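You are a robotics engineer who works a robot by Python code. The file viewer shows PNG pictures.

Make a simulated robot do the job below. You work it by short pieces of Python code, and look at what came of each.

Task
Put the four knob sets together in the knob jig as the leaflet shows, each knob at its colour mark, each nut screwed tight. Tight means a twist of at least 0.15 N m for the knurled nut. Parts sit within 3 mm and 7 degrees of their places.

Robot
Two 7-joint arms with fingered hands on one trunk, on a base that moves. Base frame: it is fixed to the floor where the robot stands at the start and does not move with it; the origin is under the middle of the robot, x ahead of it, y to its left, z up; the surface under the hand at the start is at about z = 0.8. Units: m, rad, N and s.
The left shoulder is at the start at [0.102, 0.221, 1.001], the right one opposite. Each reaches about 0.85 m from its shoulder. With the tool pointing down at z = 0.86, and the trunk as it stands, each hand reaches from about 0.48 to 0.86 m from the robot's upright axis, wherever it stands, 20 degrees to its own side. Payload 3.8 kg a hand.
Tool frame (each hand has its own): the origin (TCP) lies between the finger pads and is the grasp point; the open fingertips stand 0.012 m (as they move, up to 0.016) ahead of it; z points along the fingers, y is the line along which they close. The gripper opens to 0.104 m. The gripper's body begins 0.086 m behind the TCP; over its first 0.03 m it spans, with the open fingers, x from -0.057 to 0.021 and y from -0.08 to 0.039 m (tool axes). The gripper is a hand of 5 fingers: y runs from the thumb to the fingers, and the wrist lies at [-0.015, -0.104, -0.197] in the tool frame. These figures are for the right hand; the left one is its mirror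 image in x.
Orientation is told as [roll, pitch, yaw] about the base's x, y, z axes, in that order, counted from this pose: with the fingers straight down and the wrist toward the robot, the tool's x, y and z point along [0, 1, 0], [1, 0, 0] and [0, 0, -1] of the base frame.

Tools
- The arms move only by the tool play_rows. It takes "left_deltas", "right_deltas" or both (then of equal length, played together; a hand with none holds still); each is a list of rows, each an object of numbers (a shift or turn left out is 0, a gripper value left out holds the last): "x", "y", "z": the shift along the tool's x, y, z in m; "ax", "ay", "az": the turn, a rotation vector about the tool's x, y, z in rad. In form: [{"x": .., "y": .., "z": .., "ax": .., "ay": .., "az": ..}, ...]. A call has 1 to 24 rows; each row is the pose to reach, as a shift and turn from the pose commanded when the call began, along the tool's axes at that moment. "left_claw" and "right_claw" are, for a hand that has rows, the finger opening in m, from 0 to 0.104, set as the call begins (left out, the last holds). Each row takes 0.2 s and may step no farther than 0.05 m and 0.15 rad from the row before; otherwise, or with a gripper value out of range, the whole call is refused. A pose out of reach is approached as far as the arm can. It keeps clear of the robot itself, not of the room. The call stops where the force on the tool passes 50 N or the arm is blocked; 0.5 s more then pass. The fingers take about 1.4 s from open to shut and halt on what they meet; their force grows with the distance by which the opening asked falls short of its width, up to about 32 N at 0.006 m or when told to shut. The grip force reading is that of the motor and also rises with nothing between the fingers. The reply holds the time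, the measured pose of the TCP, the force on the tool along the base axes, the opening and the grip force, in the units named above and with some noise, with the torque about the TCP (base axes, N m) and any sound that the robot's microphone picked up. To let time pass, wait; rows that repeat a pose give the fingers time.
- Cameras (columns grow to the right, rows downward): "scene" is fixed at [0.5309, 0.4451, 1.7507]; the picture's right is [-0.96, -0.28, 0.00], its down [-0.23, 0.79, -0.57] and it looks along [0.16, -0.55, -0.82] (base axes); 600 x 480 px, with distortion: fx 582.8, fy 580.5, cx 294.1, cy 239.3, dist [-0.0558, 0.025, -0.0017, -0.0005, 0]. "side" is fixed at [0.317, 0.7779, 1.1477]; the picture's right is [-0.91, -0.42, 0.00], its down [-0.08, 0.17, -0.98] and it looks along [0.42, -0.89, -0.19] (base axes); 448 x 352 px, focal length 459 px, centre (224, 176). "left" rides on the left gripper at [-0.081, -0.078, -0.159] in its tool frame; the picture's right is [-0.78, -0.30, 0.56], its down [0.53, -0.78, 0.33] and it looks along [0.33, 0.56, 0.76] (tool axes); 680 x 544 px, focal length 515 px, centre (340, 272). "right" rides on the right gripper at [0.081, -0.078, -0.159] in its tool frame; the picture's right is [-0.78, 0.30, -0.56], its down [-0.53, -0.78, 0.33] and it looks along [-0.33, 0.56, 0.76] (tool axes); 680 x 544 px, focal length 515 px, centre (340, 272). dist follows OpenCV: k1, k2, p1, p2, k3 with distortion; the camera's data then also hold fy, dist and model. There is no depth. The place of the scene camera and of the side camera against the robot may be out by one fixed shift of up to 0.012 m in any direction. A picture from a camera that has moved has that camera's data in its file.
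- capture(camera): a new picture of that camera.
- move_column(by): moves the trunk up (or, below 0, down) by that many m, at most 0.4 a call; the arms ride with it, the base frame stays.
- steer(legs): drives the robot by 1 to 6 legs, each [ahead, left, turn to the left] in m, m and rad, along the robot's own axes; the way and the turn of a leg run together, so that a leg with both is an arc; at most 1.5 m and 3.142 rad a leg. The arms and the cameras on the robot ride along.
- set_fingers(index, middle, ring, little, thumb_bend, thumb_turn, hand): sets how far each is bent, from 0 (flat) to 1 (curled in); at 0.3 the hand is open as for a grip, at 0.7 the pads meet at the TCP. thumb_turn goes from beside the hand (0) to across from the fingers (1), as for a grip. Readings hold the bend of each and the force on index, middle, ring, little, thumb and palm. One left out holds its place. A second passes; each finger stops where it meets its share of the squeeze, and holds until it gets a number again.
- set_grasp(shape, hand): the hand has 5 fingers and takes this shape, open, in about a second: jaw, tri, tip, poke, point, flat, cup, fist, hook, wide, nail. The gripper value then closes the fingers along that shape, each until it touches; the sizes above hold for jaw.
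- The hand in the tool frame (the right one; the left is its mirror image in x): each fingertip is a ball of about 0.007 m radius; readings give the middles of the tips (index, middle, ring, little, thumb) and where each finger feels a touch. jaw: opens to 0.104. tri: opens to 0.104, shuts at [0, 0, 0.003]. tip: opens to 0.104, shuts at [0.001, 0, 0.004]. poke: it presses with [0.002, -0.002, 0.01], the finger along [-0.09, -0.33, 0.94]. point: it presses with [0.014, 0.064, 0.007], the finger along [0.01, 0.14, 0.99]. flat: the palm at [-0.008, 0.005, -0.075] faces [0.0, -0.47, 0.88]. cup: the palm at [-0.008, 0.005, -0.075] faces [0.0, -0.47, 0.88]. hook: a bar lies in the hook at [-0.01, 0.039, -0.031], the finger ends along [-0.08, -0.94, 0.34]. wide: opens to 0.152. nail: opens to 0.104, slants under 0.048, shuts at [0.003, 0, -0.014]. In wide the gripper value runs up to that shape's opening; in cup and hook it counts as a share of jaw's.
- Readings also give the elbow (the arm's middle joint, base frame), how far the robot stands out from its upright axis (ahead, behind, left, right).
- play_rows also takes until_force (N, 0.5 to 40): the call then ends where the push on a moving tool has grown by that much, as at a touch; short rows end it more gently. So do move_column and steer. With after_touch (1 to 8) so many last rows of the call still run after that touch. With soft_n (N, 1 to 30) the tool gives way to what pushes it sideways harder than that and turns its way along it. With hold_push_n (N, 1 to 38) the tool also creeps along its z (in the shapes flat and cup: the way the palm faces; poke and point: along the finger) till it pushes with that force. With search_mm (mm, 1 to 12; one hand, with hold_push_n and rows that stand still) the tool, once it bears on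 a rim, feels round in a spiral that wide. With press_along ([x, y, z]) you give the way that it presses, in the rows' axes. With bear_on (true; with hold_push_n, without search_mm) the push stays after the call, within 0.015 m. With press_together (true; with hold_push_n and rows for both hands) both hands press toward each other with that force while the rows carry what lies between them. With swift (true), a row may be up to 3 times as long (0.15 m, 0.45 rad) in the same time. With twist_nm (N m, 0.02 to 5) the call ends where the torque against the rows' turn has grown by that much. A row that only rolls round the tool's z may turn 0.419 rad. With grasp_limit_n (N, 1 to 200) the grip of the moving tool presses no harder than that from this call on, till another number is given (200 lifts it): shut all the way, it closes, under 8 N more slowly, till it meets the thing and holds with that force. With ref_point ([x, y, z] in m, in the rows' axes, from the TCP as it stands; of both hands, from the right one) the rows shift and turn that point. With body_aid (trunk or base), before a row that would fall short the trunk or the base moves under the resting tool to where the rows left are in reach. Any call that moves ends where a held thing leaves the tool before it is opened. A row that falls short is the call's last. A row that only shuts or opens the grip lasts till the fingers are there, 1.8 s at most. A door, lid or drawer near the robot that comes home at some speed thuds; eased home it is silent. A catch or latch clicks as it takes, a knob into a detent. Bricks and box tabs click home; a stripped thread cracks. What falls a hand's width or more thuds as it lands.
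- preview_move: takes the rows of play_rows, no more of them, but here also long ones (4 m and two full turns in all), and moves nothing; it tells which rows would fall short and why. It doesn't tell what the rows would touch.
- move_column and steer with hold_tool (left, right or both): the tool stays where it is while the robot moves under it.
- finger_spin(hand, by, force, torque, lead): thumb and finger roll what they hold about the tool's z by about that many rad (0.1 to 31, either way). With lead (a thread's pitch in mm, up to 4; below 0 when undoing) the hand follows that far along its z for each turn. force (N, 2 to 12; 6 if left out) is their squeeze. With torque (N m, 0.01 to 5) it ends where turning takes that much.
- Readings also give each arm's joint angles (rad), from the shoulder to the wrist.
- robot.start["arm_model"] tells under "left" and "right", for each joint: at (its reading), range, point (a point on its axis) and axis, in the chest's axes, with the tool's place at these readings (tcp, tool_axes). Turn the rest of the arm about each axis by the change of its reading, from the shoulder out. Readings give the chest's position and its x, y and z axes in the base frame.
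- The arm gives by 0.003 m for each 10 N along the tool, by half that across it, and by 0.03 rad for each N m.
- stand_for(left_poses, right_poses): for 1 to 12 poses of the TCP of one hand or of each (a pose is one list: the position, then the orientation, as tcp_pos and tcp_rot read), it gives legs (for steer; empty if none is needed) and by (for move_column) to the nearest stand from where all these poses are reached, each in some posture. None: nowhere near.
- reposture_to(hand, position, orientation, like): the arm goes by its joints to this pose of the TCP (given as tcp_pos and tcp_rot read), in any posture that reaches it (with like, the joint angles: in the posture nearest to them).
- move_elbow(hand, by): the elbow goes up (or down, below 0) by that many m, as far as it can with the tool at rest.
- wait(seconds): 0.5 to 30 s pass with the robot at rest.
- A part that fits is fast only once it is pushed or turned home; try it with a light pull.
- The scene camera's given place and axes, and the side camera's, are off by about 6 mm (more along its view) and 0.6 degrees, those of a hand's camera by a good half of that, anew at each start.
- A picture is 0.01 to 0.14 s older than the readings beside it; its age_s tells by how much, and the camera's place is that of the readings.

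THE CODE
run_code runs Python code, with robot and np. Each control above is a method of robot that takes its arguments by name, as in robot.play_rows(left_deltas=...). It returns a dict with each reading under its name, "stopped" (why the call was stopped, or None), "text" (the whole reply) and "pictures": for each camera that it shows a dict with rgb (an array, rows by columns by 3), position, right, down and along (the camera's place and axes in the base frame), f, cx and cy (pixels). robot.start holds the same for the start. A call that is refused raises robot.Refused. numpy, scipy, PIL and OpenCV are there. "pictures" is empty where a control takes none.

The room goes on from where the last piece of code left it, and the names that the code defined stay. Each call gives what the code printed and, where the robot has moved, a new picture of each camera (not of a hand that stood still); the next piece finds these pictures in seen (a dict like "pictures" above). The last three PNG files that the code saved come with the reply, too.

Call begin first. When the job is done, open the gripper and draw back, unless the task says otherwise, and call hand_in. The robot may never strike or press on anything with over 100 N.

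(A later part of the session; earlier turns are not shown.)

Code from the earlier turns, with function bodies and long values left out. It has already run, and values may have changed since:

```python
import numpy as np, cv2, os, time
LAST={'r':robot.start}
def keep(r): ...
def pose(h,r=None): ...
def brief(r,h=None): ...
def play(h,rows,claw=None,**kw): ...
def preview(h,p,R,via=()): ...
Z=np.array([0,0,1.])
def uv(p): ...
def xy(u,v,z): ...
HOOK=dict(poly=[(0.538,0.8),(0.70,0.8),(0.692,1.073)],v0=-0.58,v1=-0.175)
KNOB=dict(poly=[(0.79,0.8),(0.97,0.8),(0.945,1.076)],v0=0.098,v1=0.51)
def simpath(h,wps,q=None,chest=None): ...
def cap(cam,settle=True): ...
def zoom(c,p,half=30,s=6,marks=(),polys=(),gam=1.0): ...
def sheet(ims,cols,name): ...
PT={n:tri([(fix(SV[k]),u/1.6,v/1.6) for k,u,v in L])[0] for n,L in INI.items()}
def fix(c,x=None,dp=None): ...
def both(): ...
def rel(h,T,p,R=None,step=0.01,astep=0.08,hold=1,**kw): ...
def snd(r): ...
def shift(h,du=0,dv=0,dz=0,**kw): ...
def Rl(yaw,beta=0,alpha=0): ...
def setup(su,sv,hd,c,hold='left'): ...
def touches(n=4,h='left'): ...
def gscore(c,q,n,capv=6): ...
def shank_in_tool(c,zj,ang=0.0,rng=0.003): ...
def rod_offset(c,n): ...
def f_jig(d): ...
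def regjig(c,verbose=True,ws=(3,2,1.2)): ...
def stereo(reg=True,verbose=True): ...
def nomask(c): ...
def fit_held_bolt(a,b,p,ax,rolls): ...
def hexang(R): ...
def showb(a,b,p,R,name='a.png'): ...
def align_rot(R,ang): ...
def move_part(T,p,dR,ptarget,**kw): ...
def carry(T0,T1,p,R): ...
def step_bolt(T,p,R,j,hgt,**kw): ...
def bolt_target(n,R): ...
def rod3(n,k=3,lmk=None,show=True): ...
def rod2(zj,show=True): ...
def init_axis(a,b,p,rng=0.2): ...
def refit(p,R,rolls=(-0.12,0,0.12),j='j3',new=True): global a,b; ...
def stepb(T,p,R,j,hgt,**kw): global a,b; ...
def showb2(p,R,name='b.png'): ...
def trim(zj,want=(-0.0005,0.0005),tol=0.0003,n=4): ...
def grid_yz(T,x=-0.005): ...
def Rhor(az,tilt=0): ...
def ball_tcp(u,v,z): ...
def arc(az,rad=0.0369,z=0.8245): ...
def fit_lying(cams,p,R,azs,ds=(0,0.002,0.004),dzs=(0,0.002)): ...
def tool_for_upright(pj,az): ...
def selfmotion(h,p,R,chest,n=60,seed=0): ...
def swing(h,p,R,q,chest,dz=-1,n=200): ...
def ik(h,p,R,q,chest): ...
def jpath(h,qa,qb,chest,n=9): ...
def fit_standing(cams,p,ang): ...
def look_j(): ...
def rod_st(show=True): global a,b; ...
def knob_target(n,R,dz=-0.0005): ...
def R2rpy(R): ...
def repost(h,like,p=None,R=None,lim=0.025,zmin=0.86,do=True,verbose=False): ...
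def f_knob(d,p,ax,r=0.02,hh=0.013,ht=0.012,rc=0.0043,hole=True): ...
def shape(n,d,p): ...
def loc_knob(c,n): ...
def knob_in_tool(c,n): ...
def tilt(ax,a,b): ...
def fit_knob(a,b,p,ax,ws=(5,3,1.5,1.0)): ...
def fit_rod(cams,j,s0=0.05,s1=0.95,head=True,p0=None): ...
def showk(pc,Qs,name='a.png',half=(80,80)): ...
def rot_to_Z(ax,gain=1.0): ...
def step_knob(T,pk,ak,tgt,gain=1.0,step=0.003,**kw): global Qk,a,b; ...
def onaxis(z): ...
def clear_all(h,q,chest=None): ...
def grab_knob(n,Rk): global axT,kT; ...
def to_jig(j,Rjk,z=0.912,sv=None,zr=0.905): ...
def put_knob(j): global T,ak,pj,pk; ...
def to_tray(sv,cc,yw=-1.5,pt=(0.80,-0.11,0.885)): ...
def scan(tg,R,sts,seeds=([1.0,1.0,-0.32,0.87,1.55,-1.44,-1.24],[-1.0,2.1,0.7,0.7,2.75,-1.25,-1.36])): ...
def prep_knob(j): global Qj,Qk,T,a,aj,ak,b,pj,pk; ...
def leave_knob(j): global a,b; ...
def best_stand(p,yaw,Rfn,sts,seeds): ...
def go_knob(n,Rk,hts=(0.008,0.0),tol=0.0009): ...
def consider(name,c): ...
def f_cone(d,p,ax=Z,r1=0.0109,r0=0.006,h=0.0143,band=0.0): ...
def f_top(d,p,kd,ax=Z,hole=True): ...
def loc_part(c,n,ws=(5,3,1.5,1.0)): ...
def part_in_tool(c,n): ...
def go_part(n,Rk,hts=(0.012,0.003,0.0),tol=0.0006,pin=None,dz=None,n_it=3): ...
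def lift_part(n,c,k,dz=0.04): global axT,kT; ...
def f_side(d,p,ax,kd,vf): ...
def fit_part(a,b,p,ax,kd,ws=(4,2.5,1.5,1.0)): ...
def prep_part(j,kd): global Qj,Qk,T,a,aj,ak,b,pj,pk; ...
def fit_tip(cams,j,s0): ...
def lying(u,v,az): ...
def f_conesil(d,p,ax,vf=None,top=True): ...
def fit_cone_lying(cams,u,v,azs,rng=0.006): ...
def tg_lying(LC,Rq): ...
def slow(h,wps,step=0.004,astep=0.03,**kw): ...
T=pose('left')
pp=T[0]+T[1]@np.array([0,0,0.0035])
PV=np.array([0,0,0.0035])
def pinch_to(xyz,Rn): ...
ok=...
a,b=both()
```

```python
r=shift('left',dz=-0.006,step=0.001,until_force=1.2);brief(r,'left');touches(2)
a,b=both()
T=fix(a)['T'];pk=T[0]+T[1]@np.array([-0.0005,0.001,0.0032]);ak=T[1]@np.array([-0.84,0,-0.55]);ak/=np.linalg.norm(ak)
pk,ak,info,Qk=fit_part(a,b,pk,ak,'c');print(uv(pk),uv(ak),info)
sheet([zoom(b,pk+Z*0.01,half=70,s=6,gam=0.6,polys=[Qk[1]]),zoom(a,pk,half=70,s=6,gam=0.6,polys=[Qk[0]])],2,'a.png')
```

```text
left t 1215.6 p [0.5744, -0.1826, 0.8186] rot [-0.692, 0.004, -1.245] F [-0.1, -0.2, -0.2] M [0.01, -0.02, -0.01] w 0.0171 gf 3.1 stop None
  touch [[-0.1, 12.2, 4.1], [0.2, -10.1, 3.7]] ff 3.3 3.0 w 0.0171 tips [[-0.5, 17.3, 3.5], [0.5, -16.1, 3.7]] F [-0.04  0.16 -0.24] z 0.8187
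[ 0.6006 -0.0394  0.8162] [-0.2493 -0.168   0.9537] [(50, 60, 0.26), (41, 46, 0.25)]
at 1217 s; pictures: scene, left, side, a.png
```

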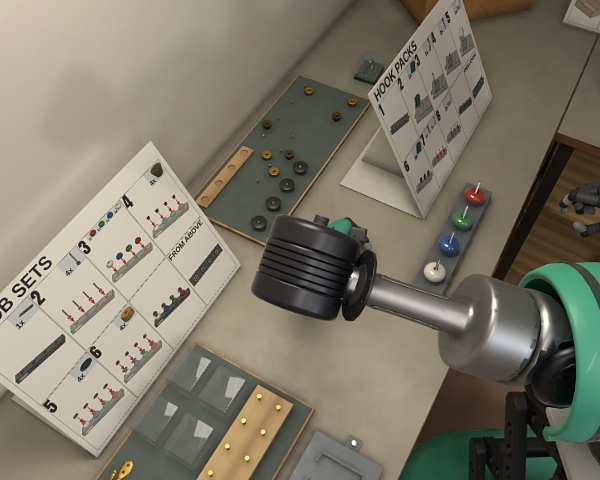

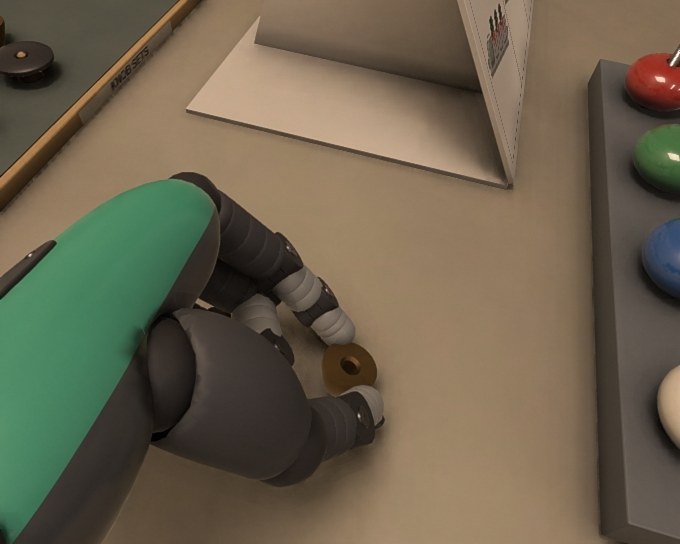

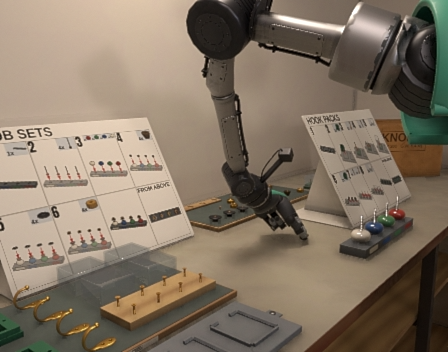

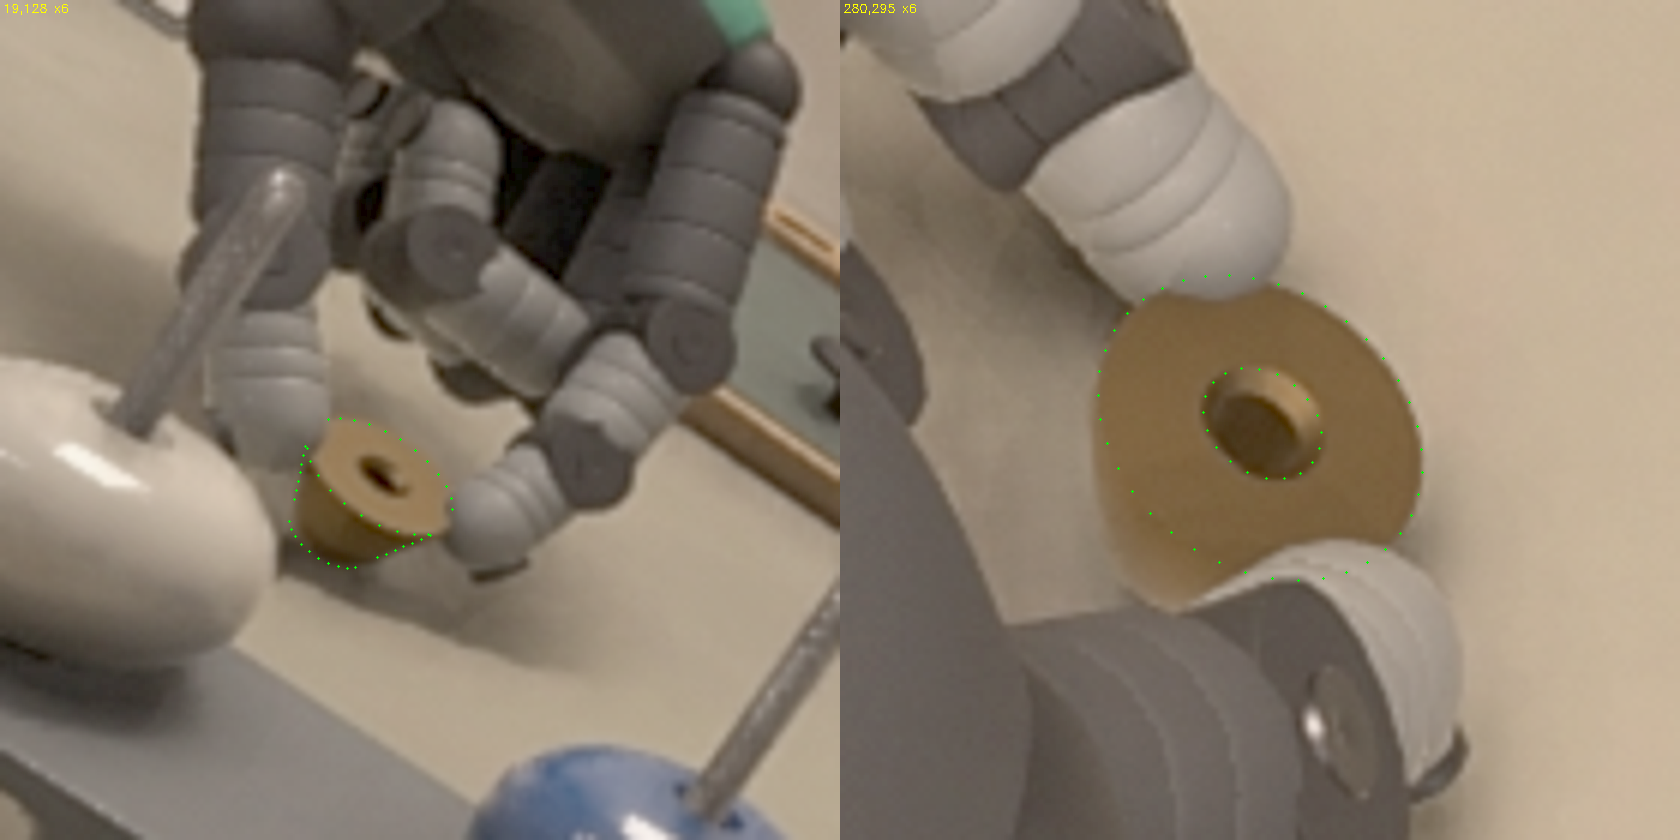

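```python
r=shift('left',dz=-0.001,step=0.0005,until_force=1.2);touches(1)
r=play('left',[{}]*4,claw=0.036);snd(r)
a,b=both()
pk,ak,info,Qk=fit_part(a,b,np.r_[(pk+xy(0.0025,0.0017,0))[:2],0.8143],Z,'c');print(uv(pk),uv(ak),info)
sheet([zoom(b,pk+Z*0.01,half=70,s=6,gam=0.6,polys=[Qk[1]]),zoom(a,pk,half=70,s=6,gam=0.6,polys=[Qk[0]])],2,'a.png')
```

```text
touch [[-0.7, 11.7, 3.9], [0.2, -9.4, 2.9]] ff 3.2 3.3 w 0.0169 tips [[-0.5, 17.3, 3.5], [0.5, -16.1, 3.7]] F [-0.28  0.11  0.56] z 0.8164
[ 0.6047 -0.0373  0.8144] [-0.0062 -0.0062  1.    ] [(58, 60, 0.18), (46, 46, 0.19)]
at 1221 s; pictures: scene, left, side, a.png
```

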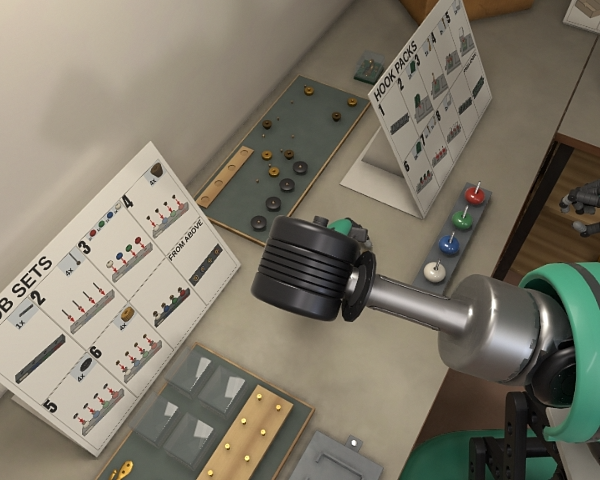

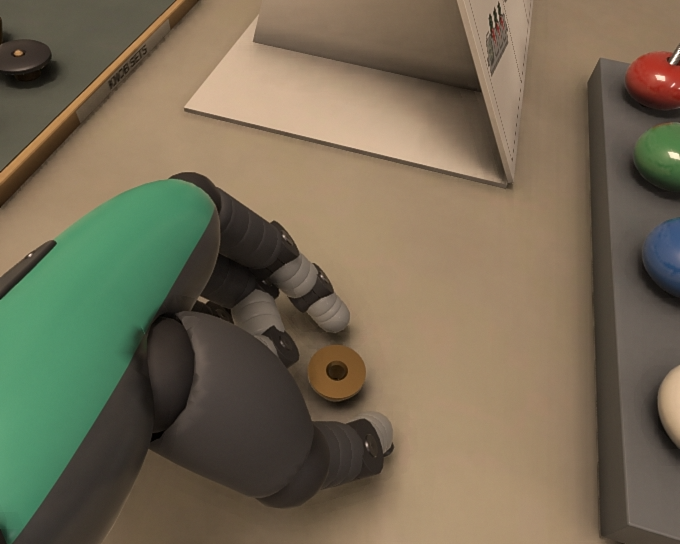

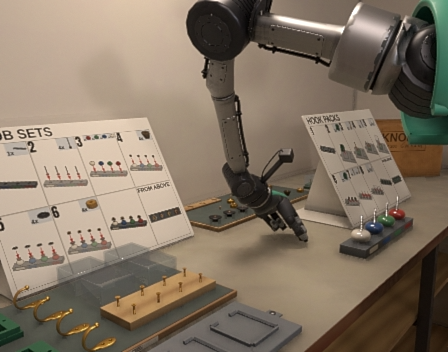

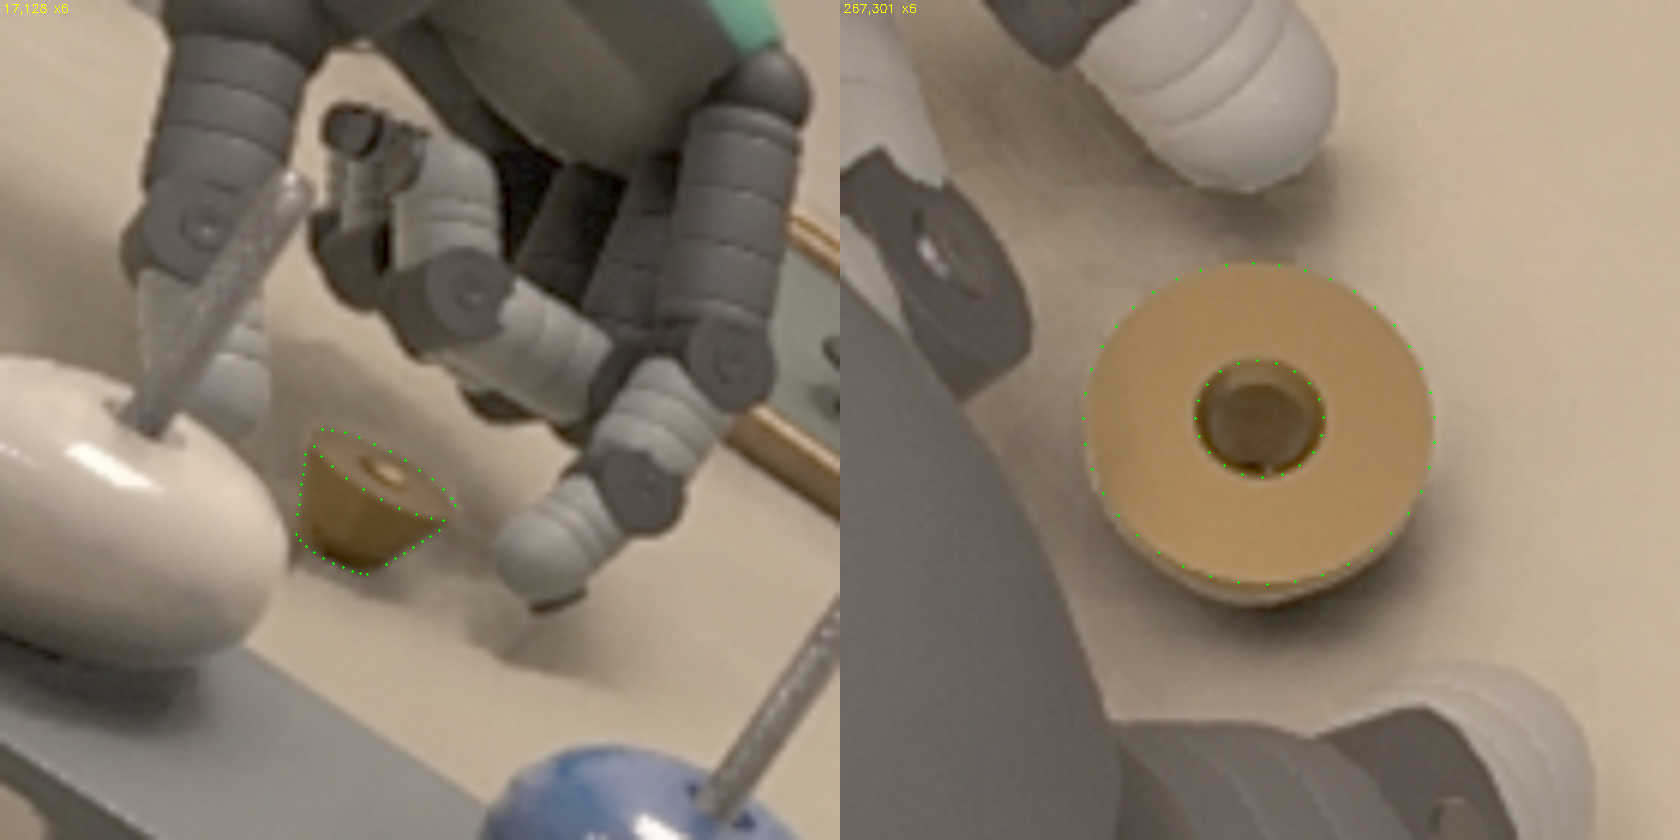

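```python
PT['c1']=pk.copy()
r=shift('left',dz=0.03,step=0.004,until_force=2)
Rk=Rl(-1.2,0)
ok=slow('left',[(PT['c1']+Z*0.04,Rl(-1.0,0)),(PT['c1']+Z*0.03,Rk)],step=0.01,astep=0.06)
r=keep(robot.set_grasp(shape='nail',hand='left'))
r=play('left',[{}]*3,claw=0.034);print(r['left_fingertips'],r['left_width'],r['left_joint angles'],r['left_bend'])
a,b=both()
pk,ak,info,Qk=fit_part(a,b,PT['c1'],Z,'c');print(uv(pk),uv(ak),info)
sheet([zoom(b,pk+Z*0.025,half=105,s=4,gam=0.6,polys=[Qk[1]]),zoom(a,pk+Z*0.02,half=105,s=4,gam=0.6,polys=[Qk[0]])],2,'a.png')
```

```text
[[-0.0021, 0.0233, -0.0131], [0.0089, -0.0042, -0.0472], [0.0244, -0.0067, -0.0554], [0.0357, -0.0079, -0.0626], [-0.0022, -0.0252, -0.0152]] 0.0334 [0.002, 2.058, -0.515, 2.206, 0.717, -0.25, 1.18] [0.68, 0.93, 0.95, 0.96, 0.48, 1.0]
[ 0.6047 -0.0363  0.8141] [0.0036 0.0098 0.9999] [(60, 60, 0.22), (42, 46, 0.35)]
at 1230 s; pictures: scene, left, side, a.png
```

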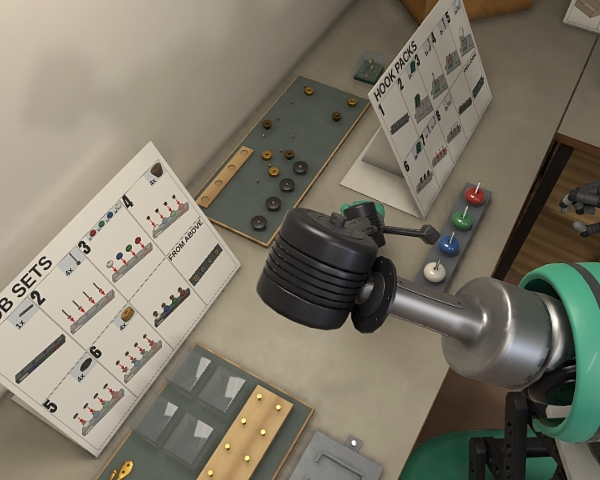

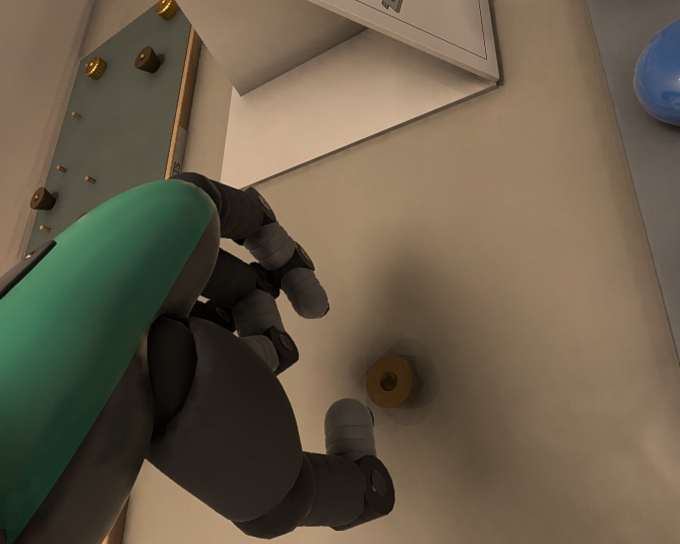

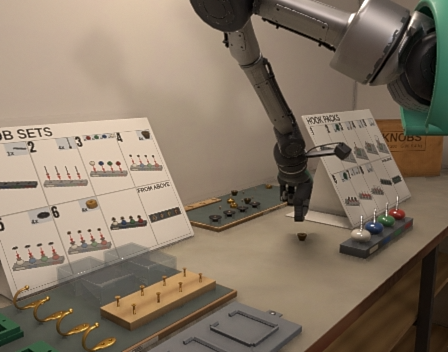

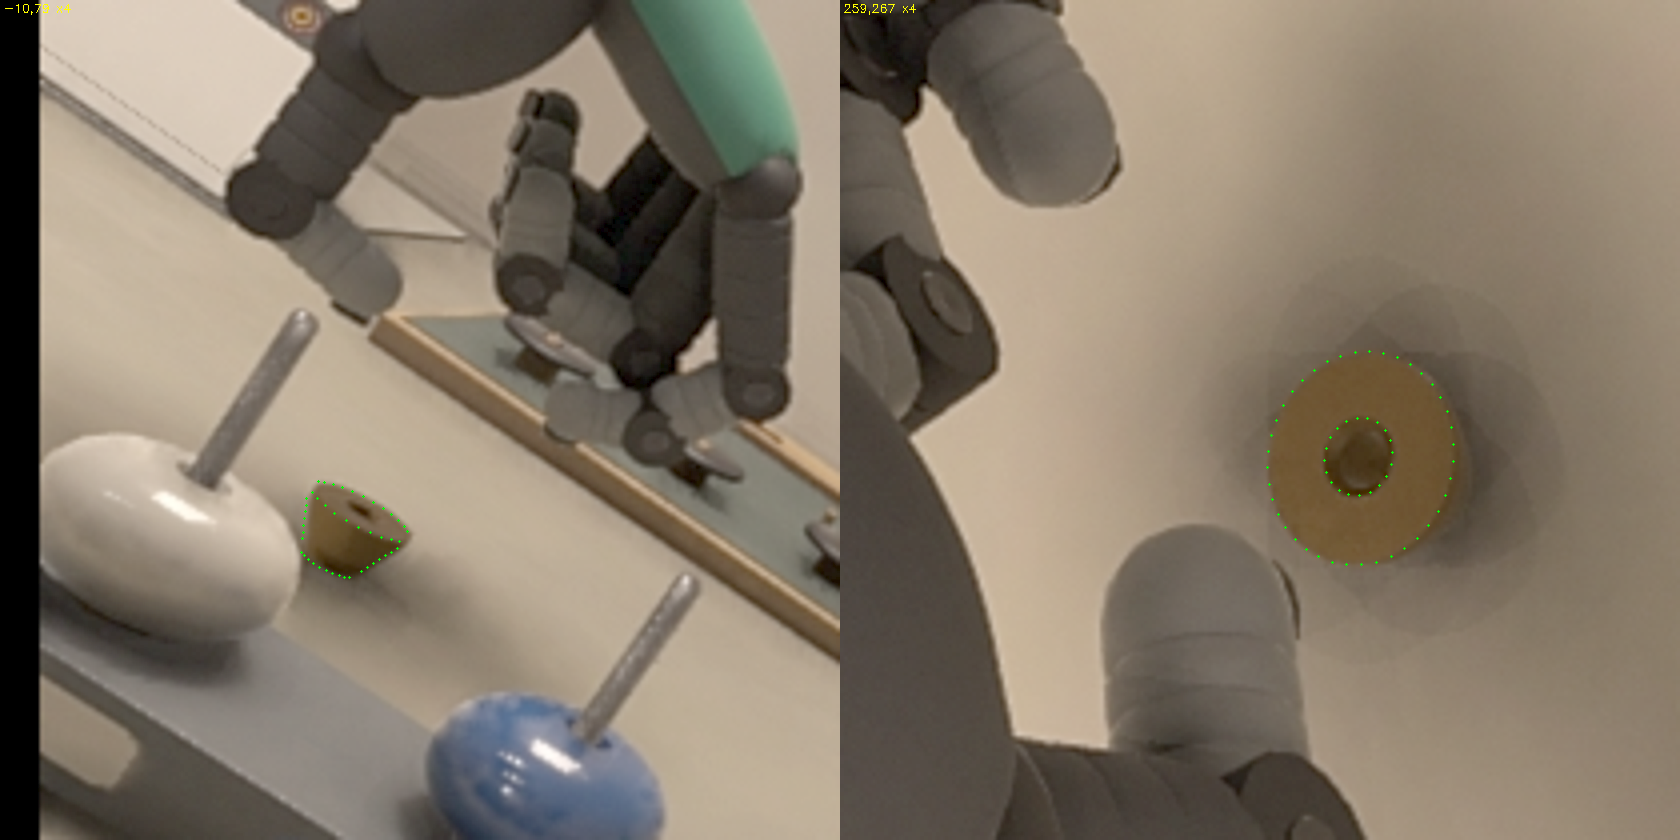

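```python
NP=np.array([-0.0025,-0.001,-0.0105])
def meas(p,ax=Z,kd='c'):
    global a,b,Qk
    a,b=both();T=fix(a)['T'];p,ax,info,Qk=fit_part(a,b,p,ax,kd)
    print('  part',np.round(uv(p),4),'axis',np.round(uv(ax)[:2],3),'in tool',np.round(T[1].T@(p-T[0])*1000,1),'ax in tool',np.round(T[1].T@ax,3),info);return T,p,ax
T=fix(a)['T']
for hg in (0.012,0.003,0,0):
    e=T[1].T@(pk-T[0])-NP
    if hg==0 and np.abs(e).max()<0.0006:break
    r=rel('left',T,pk-Rk@NP+Z*hg,Rk,step=0.003,until_force=1.5)
    T,pk,ak=meas(pk)
sheet([zoom(b,pk+Z*0.01,half=70,s=6,gam=0.6,polys=[Qk[1]]),zoom(a,pk,half=70,s=6,gam=0.6,polys=[Qk[0]])],2,'a.png')
```

```text
part [ 0.6037 -0.0375  0.8146] axis [ 0.003 -0.008] in tool [-2.6 -0.8  2.2] ax in tool [-0.002  0.012 -1.   ] [(56, 60, 0.21), (45, 46, 0.16)]
  part [ 0.6046 -0.0369  0.8142] axis [0.001 0.008] in tool [-2.3 -0.2 -7.6] ax in tool [ 0.004 -0.003 -1.   ] [(56, 60, 0.22), (45, 46, 0.23)]
  part [ 0.6046 -0.0364  0.8141] axis [0.008 0.022] in tool [ -1.7  -2.  -10.7] ax in tool [ 0.021 -0.024 -0.999] [(58, 60, 0.26), (45, 46, 0.32)]
  part [ 0.6052 -0.0363  0.814 ] axis [-0.006  0.014] in tool [ -2.4  -1.  -10.6] ax in tool [-0.003 -0.011 -1.   ] [(54, 60, 0.23), (44, 46, 0.26)]
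at 1237 s; pictures: scene, left, side, a.png
```

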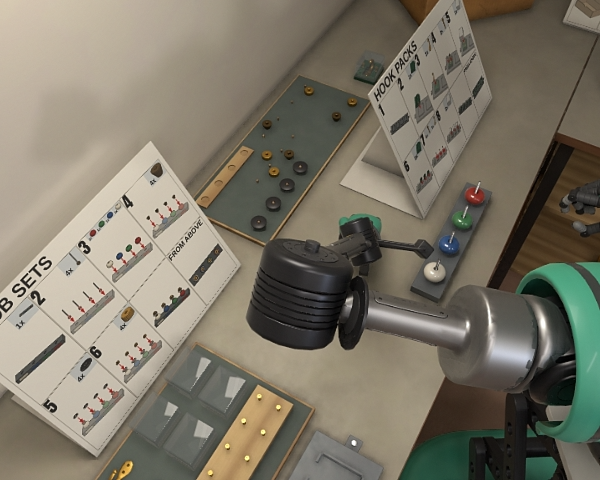

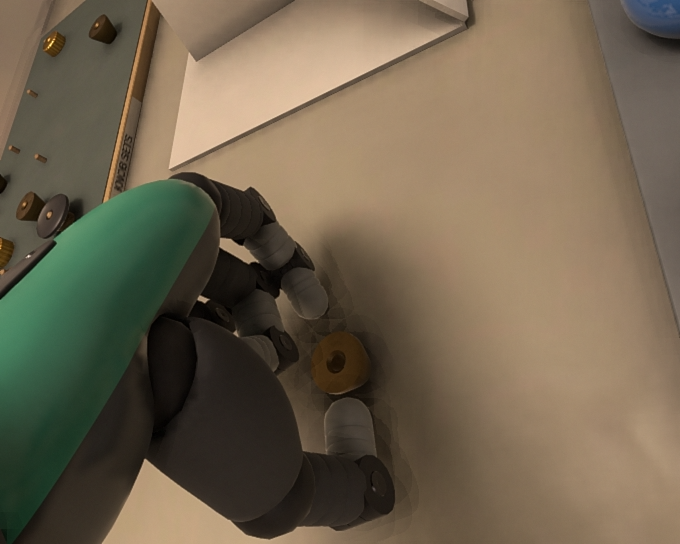

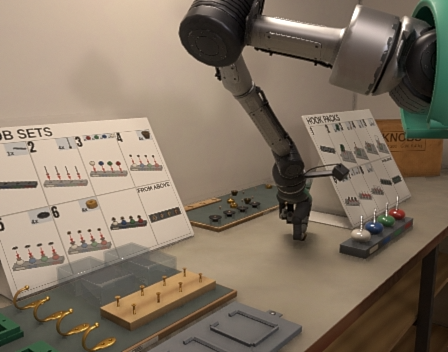

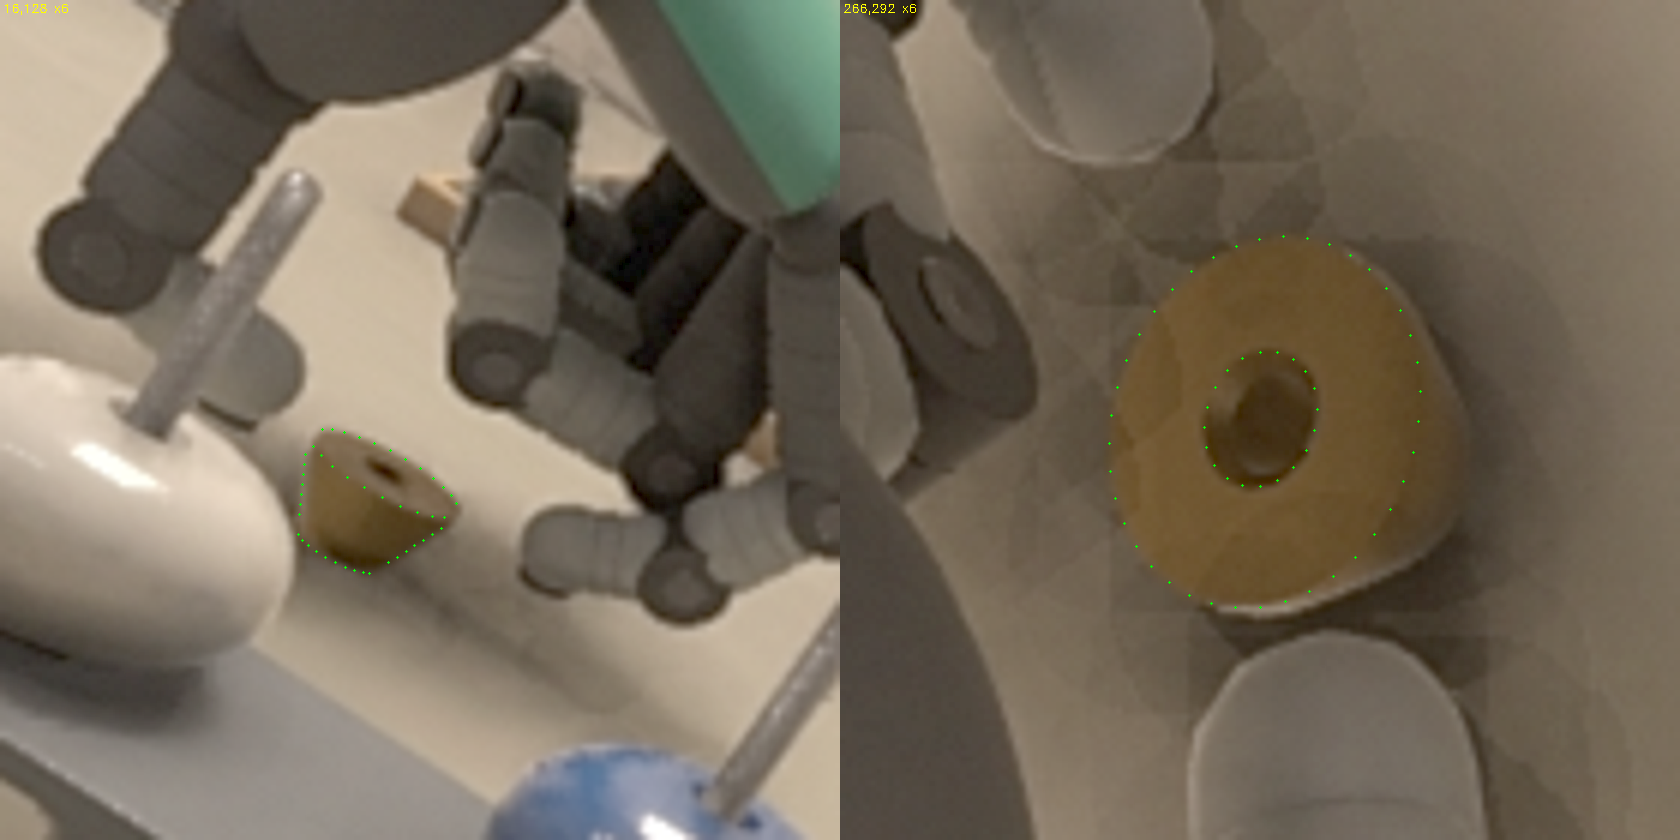

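```python
r=play('left',[{}]*3,claw=0.0,grasp_limit_n=4);snd(r);touches(2)
T,pk,ak=meas(pk)
sheet([zoom(b,pk+Z*0.003,half=52,s=8,gam=0.6),zoom(a,pk,half=70,s=6,gam=0.6,polys=[Qk[0]])],2,'a.png')
```

```text
touch [[-2.3, 9.2, -8.5], [-3.4, -12.2, -9.0]] ff 5.4 6.6 w 0.0139 tips [[-2.3, 13.7, -12.3], [-3.7, -17.2, -13.6]] F [0.12 0.55 2.58] z 0.8035
  part [ 0.6037 -0.0372  0.8144] axis [ 0.011 -0.022] in tool [ -2.3  -1.  -10. ] ax in tool [-0.001  0.028 -1.   ] [(24, 60, 0.31), (45, 46, 0.28)]
at 1241 s; pictures: scene, left, side, a.png
```

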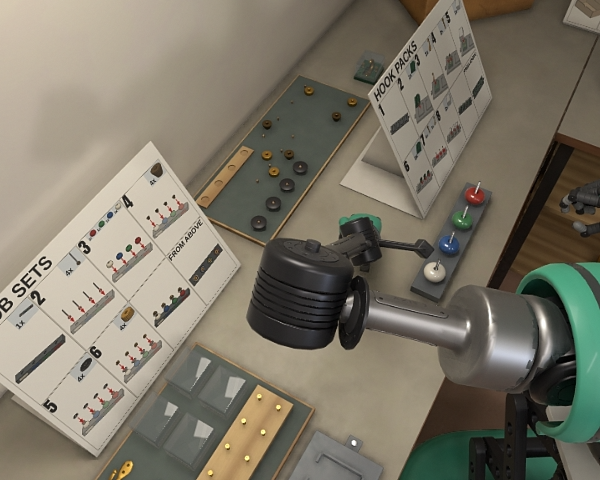

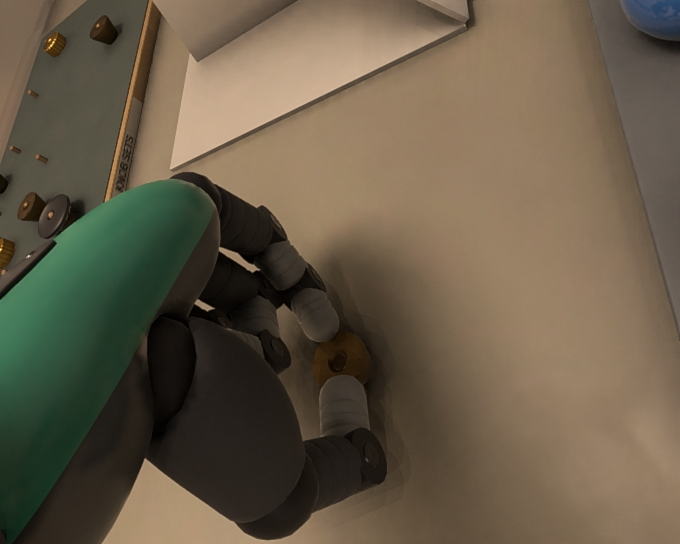

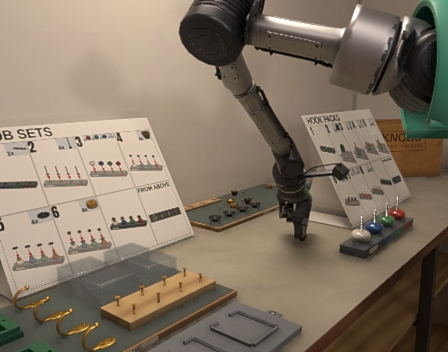

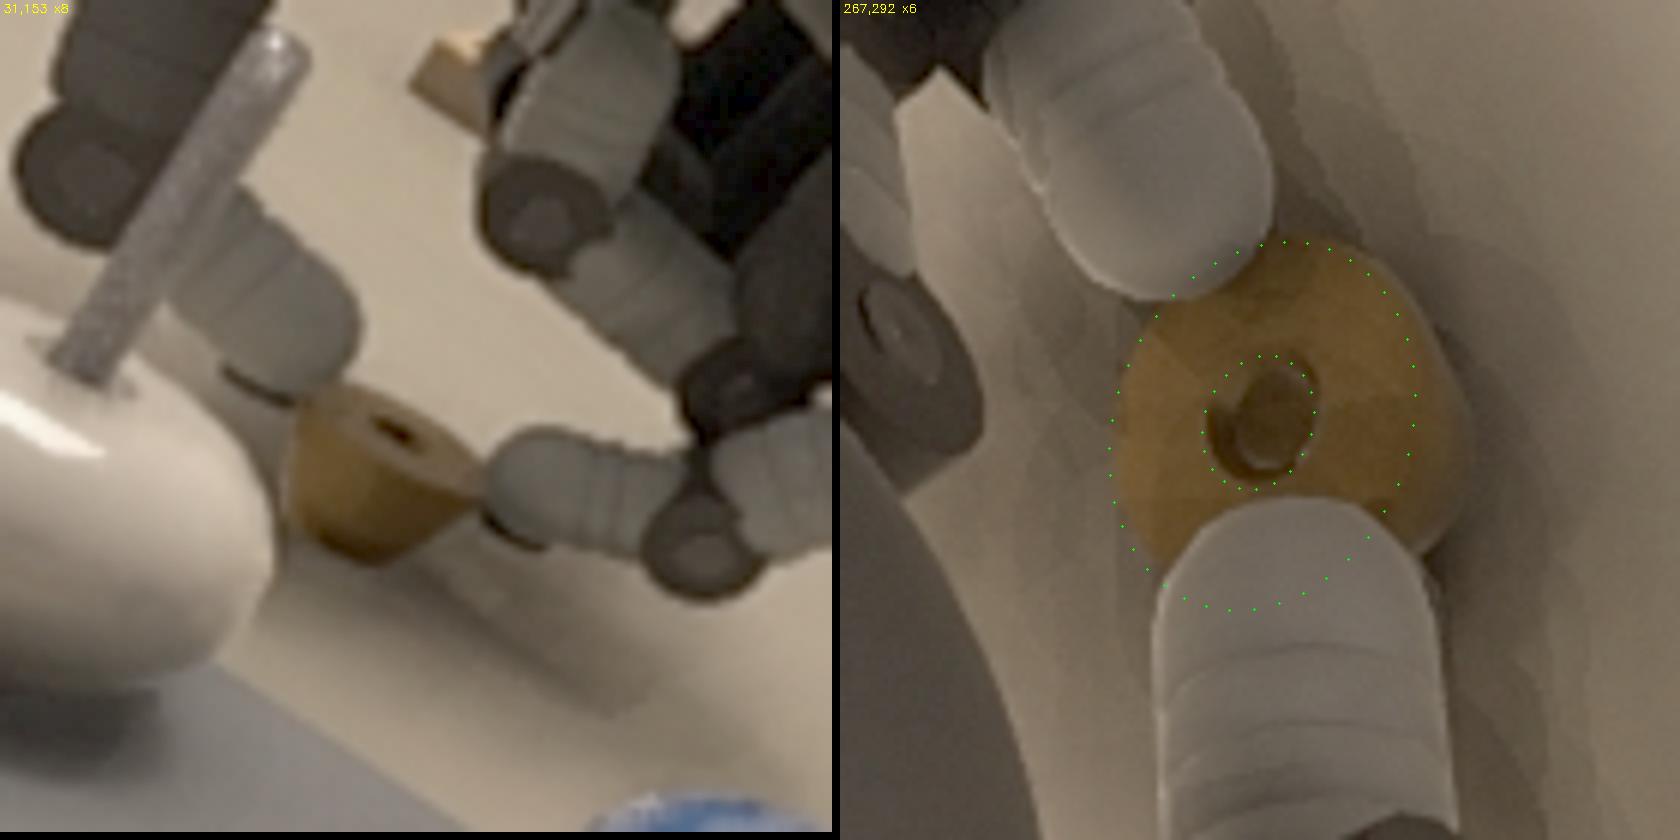

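```python
r=shift('left',dz=0.005,step=0.001);touches(2)
T,pk,ak=meas(pk+Z*0.004)
sheet([zoom(b,pk+Z*0.003,half=52,s=8,gam=0.6),zoom(a,pk,half=70,s=6,gam=0.6,polys=[Qk[0]])],2,'a.png')
```

```text
touch [[-0.2, 8.8, -8.3], [-1.0, -12.2, -8.4]] ff 5.1 5.2 w 0.0139 tips [[-2.3, 13.7, -12.3], [-3.1, -17.6, -13.6]] F [ 0.1   0.06 -0.18] z 0.8089
  part [ 0.6035 -0.0362  0.8184] axis [-0.024  0.204] in tool [-4.5 -2.6 -9.6] ax in tool [ 0.048 -0.196 -0.98 ] [(33, 60, 0.3), (32, 46, 0.5)]
at 1243 s; pictures: scene, left, side, a.png
```

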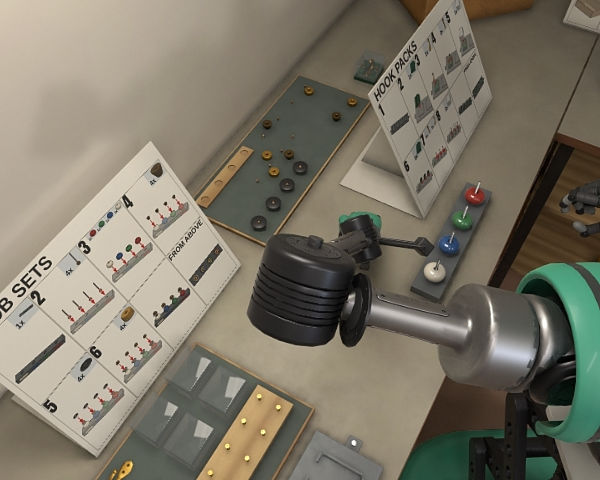

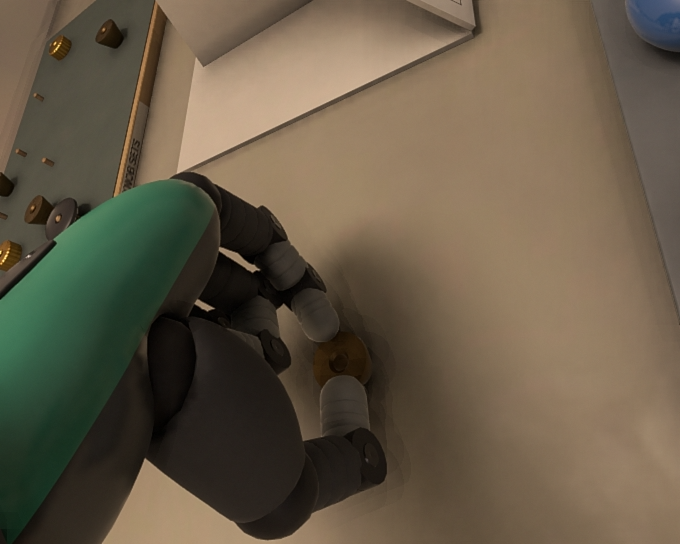

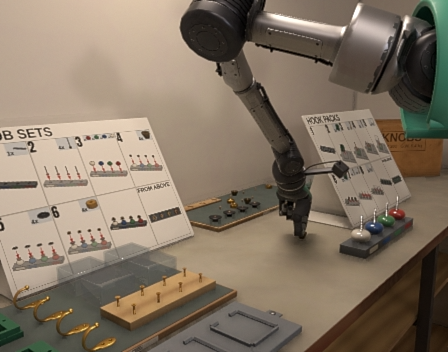

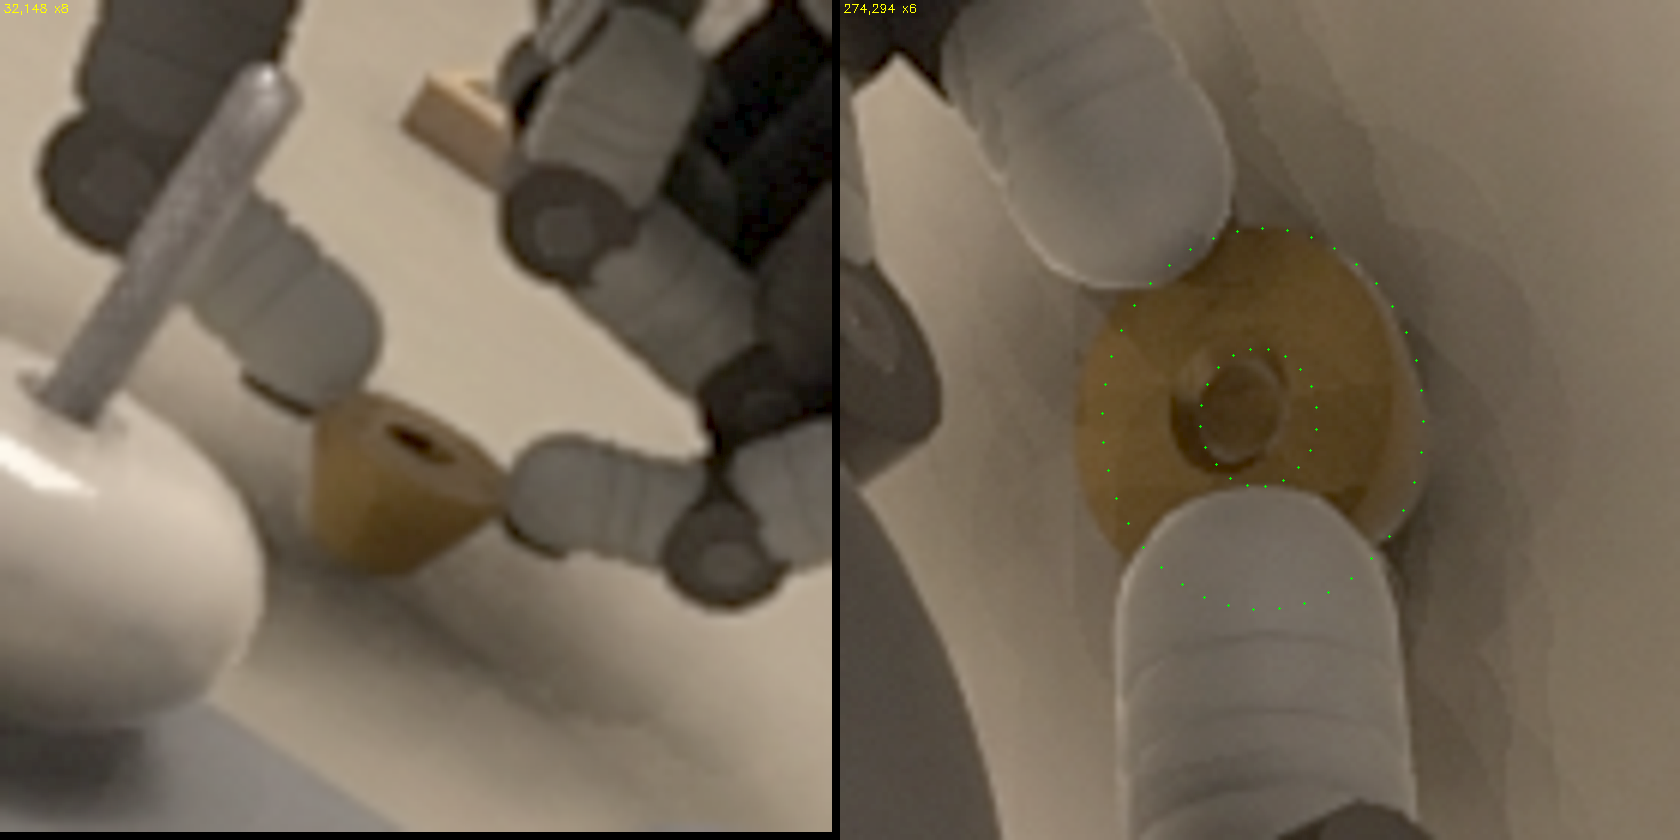

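```python
ims=[zoom(a,pose('left')[0]+Z*0.01,half=45,s=6,gam=0.6),zoom(b,pose('left')[0]+Z*0.01,half=45,s=6,gam=0.6)]
touches(6)
a,b=both()
ims+=[zoom(a,pose('left')[0]+Z*0.01,half=45,s=6,gam=0.6),zoom(b,pose('left')[0]+Z*0.01,half=45,s=6,gam=0.6)]
sheet(ims,2,'a.png')
```

```text
  touch [[-0.8, 8.8, -8.1], [-1.1, -12.2, -8.0]] ff 5.1 5.2 w 0.0139 tips [[-2.3, 13.7, -12.3], [-3.1, -17.6, -13.6]] F [ 0.16  0.12 -0.15] z 0.8089
at 1247 s; pictures: scene, side, a.png
```

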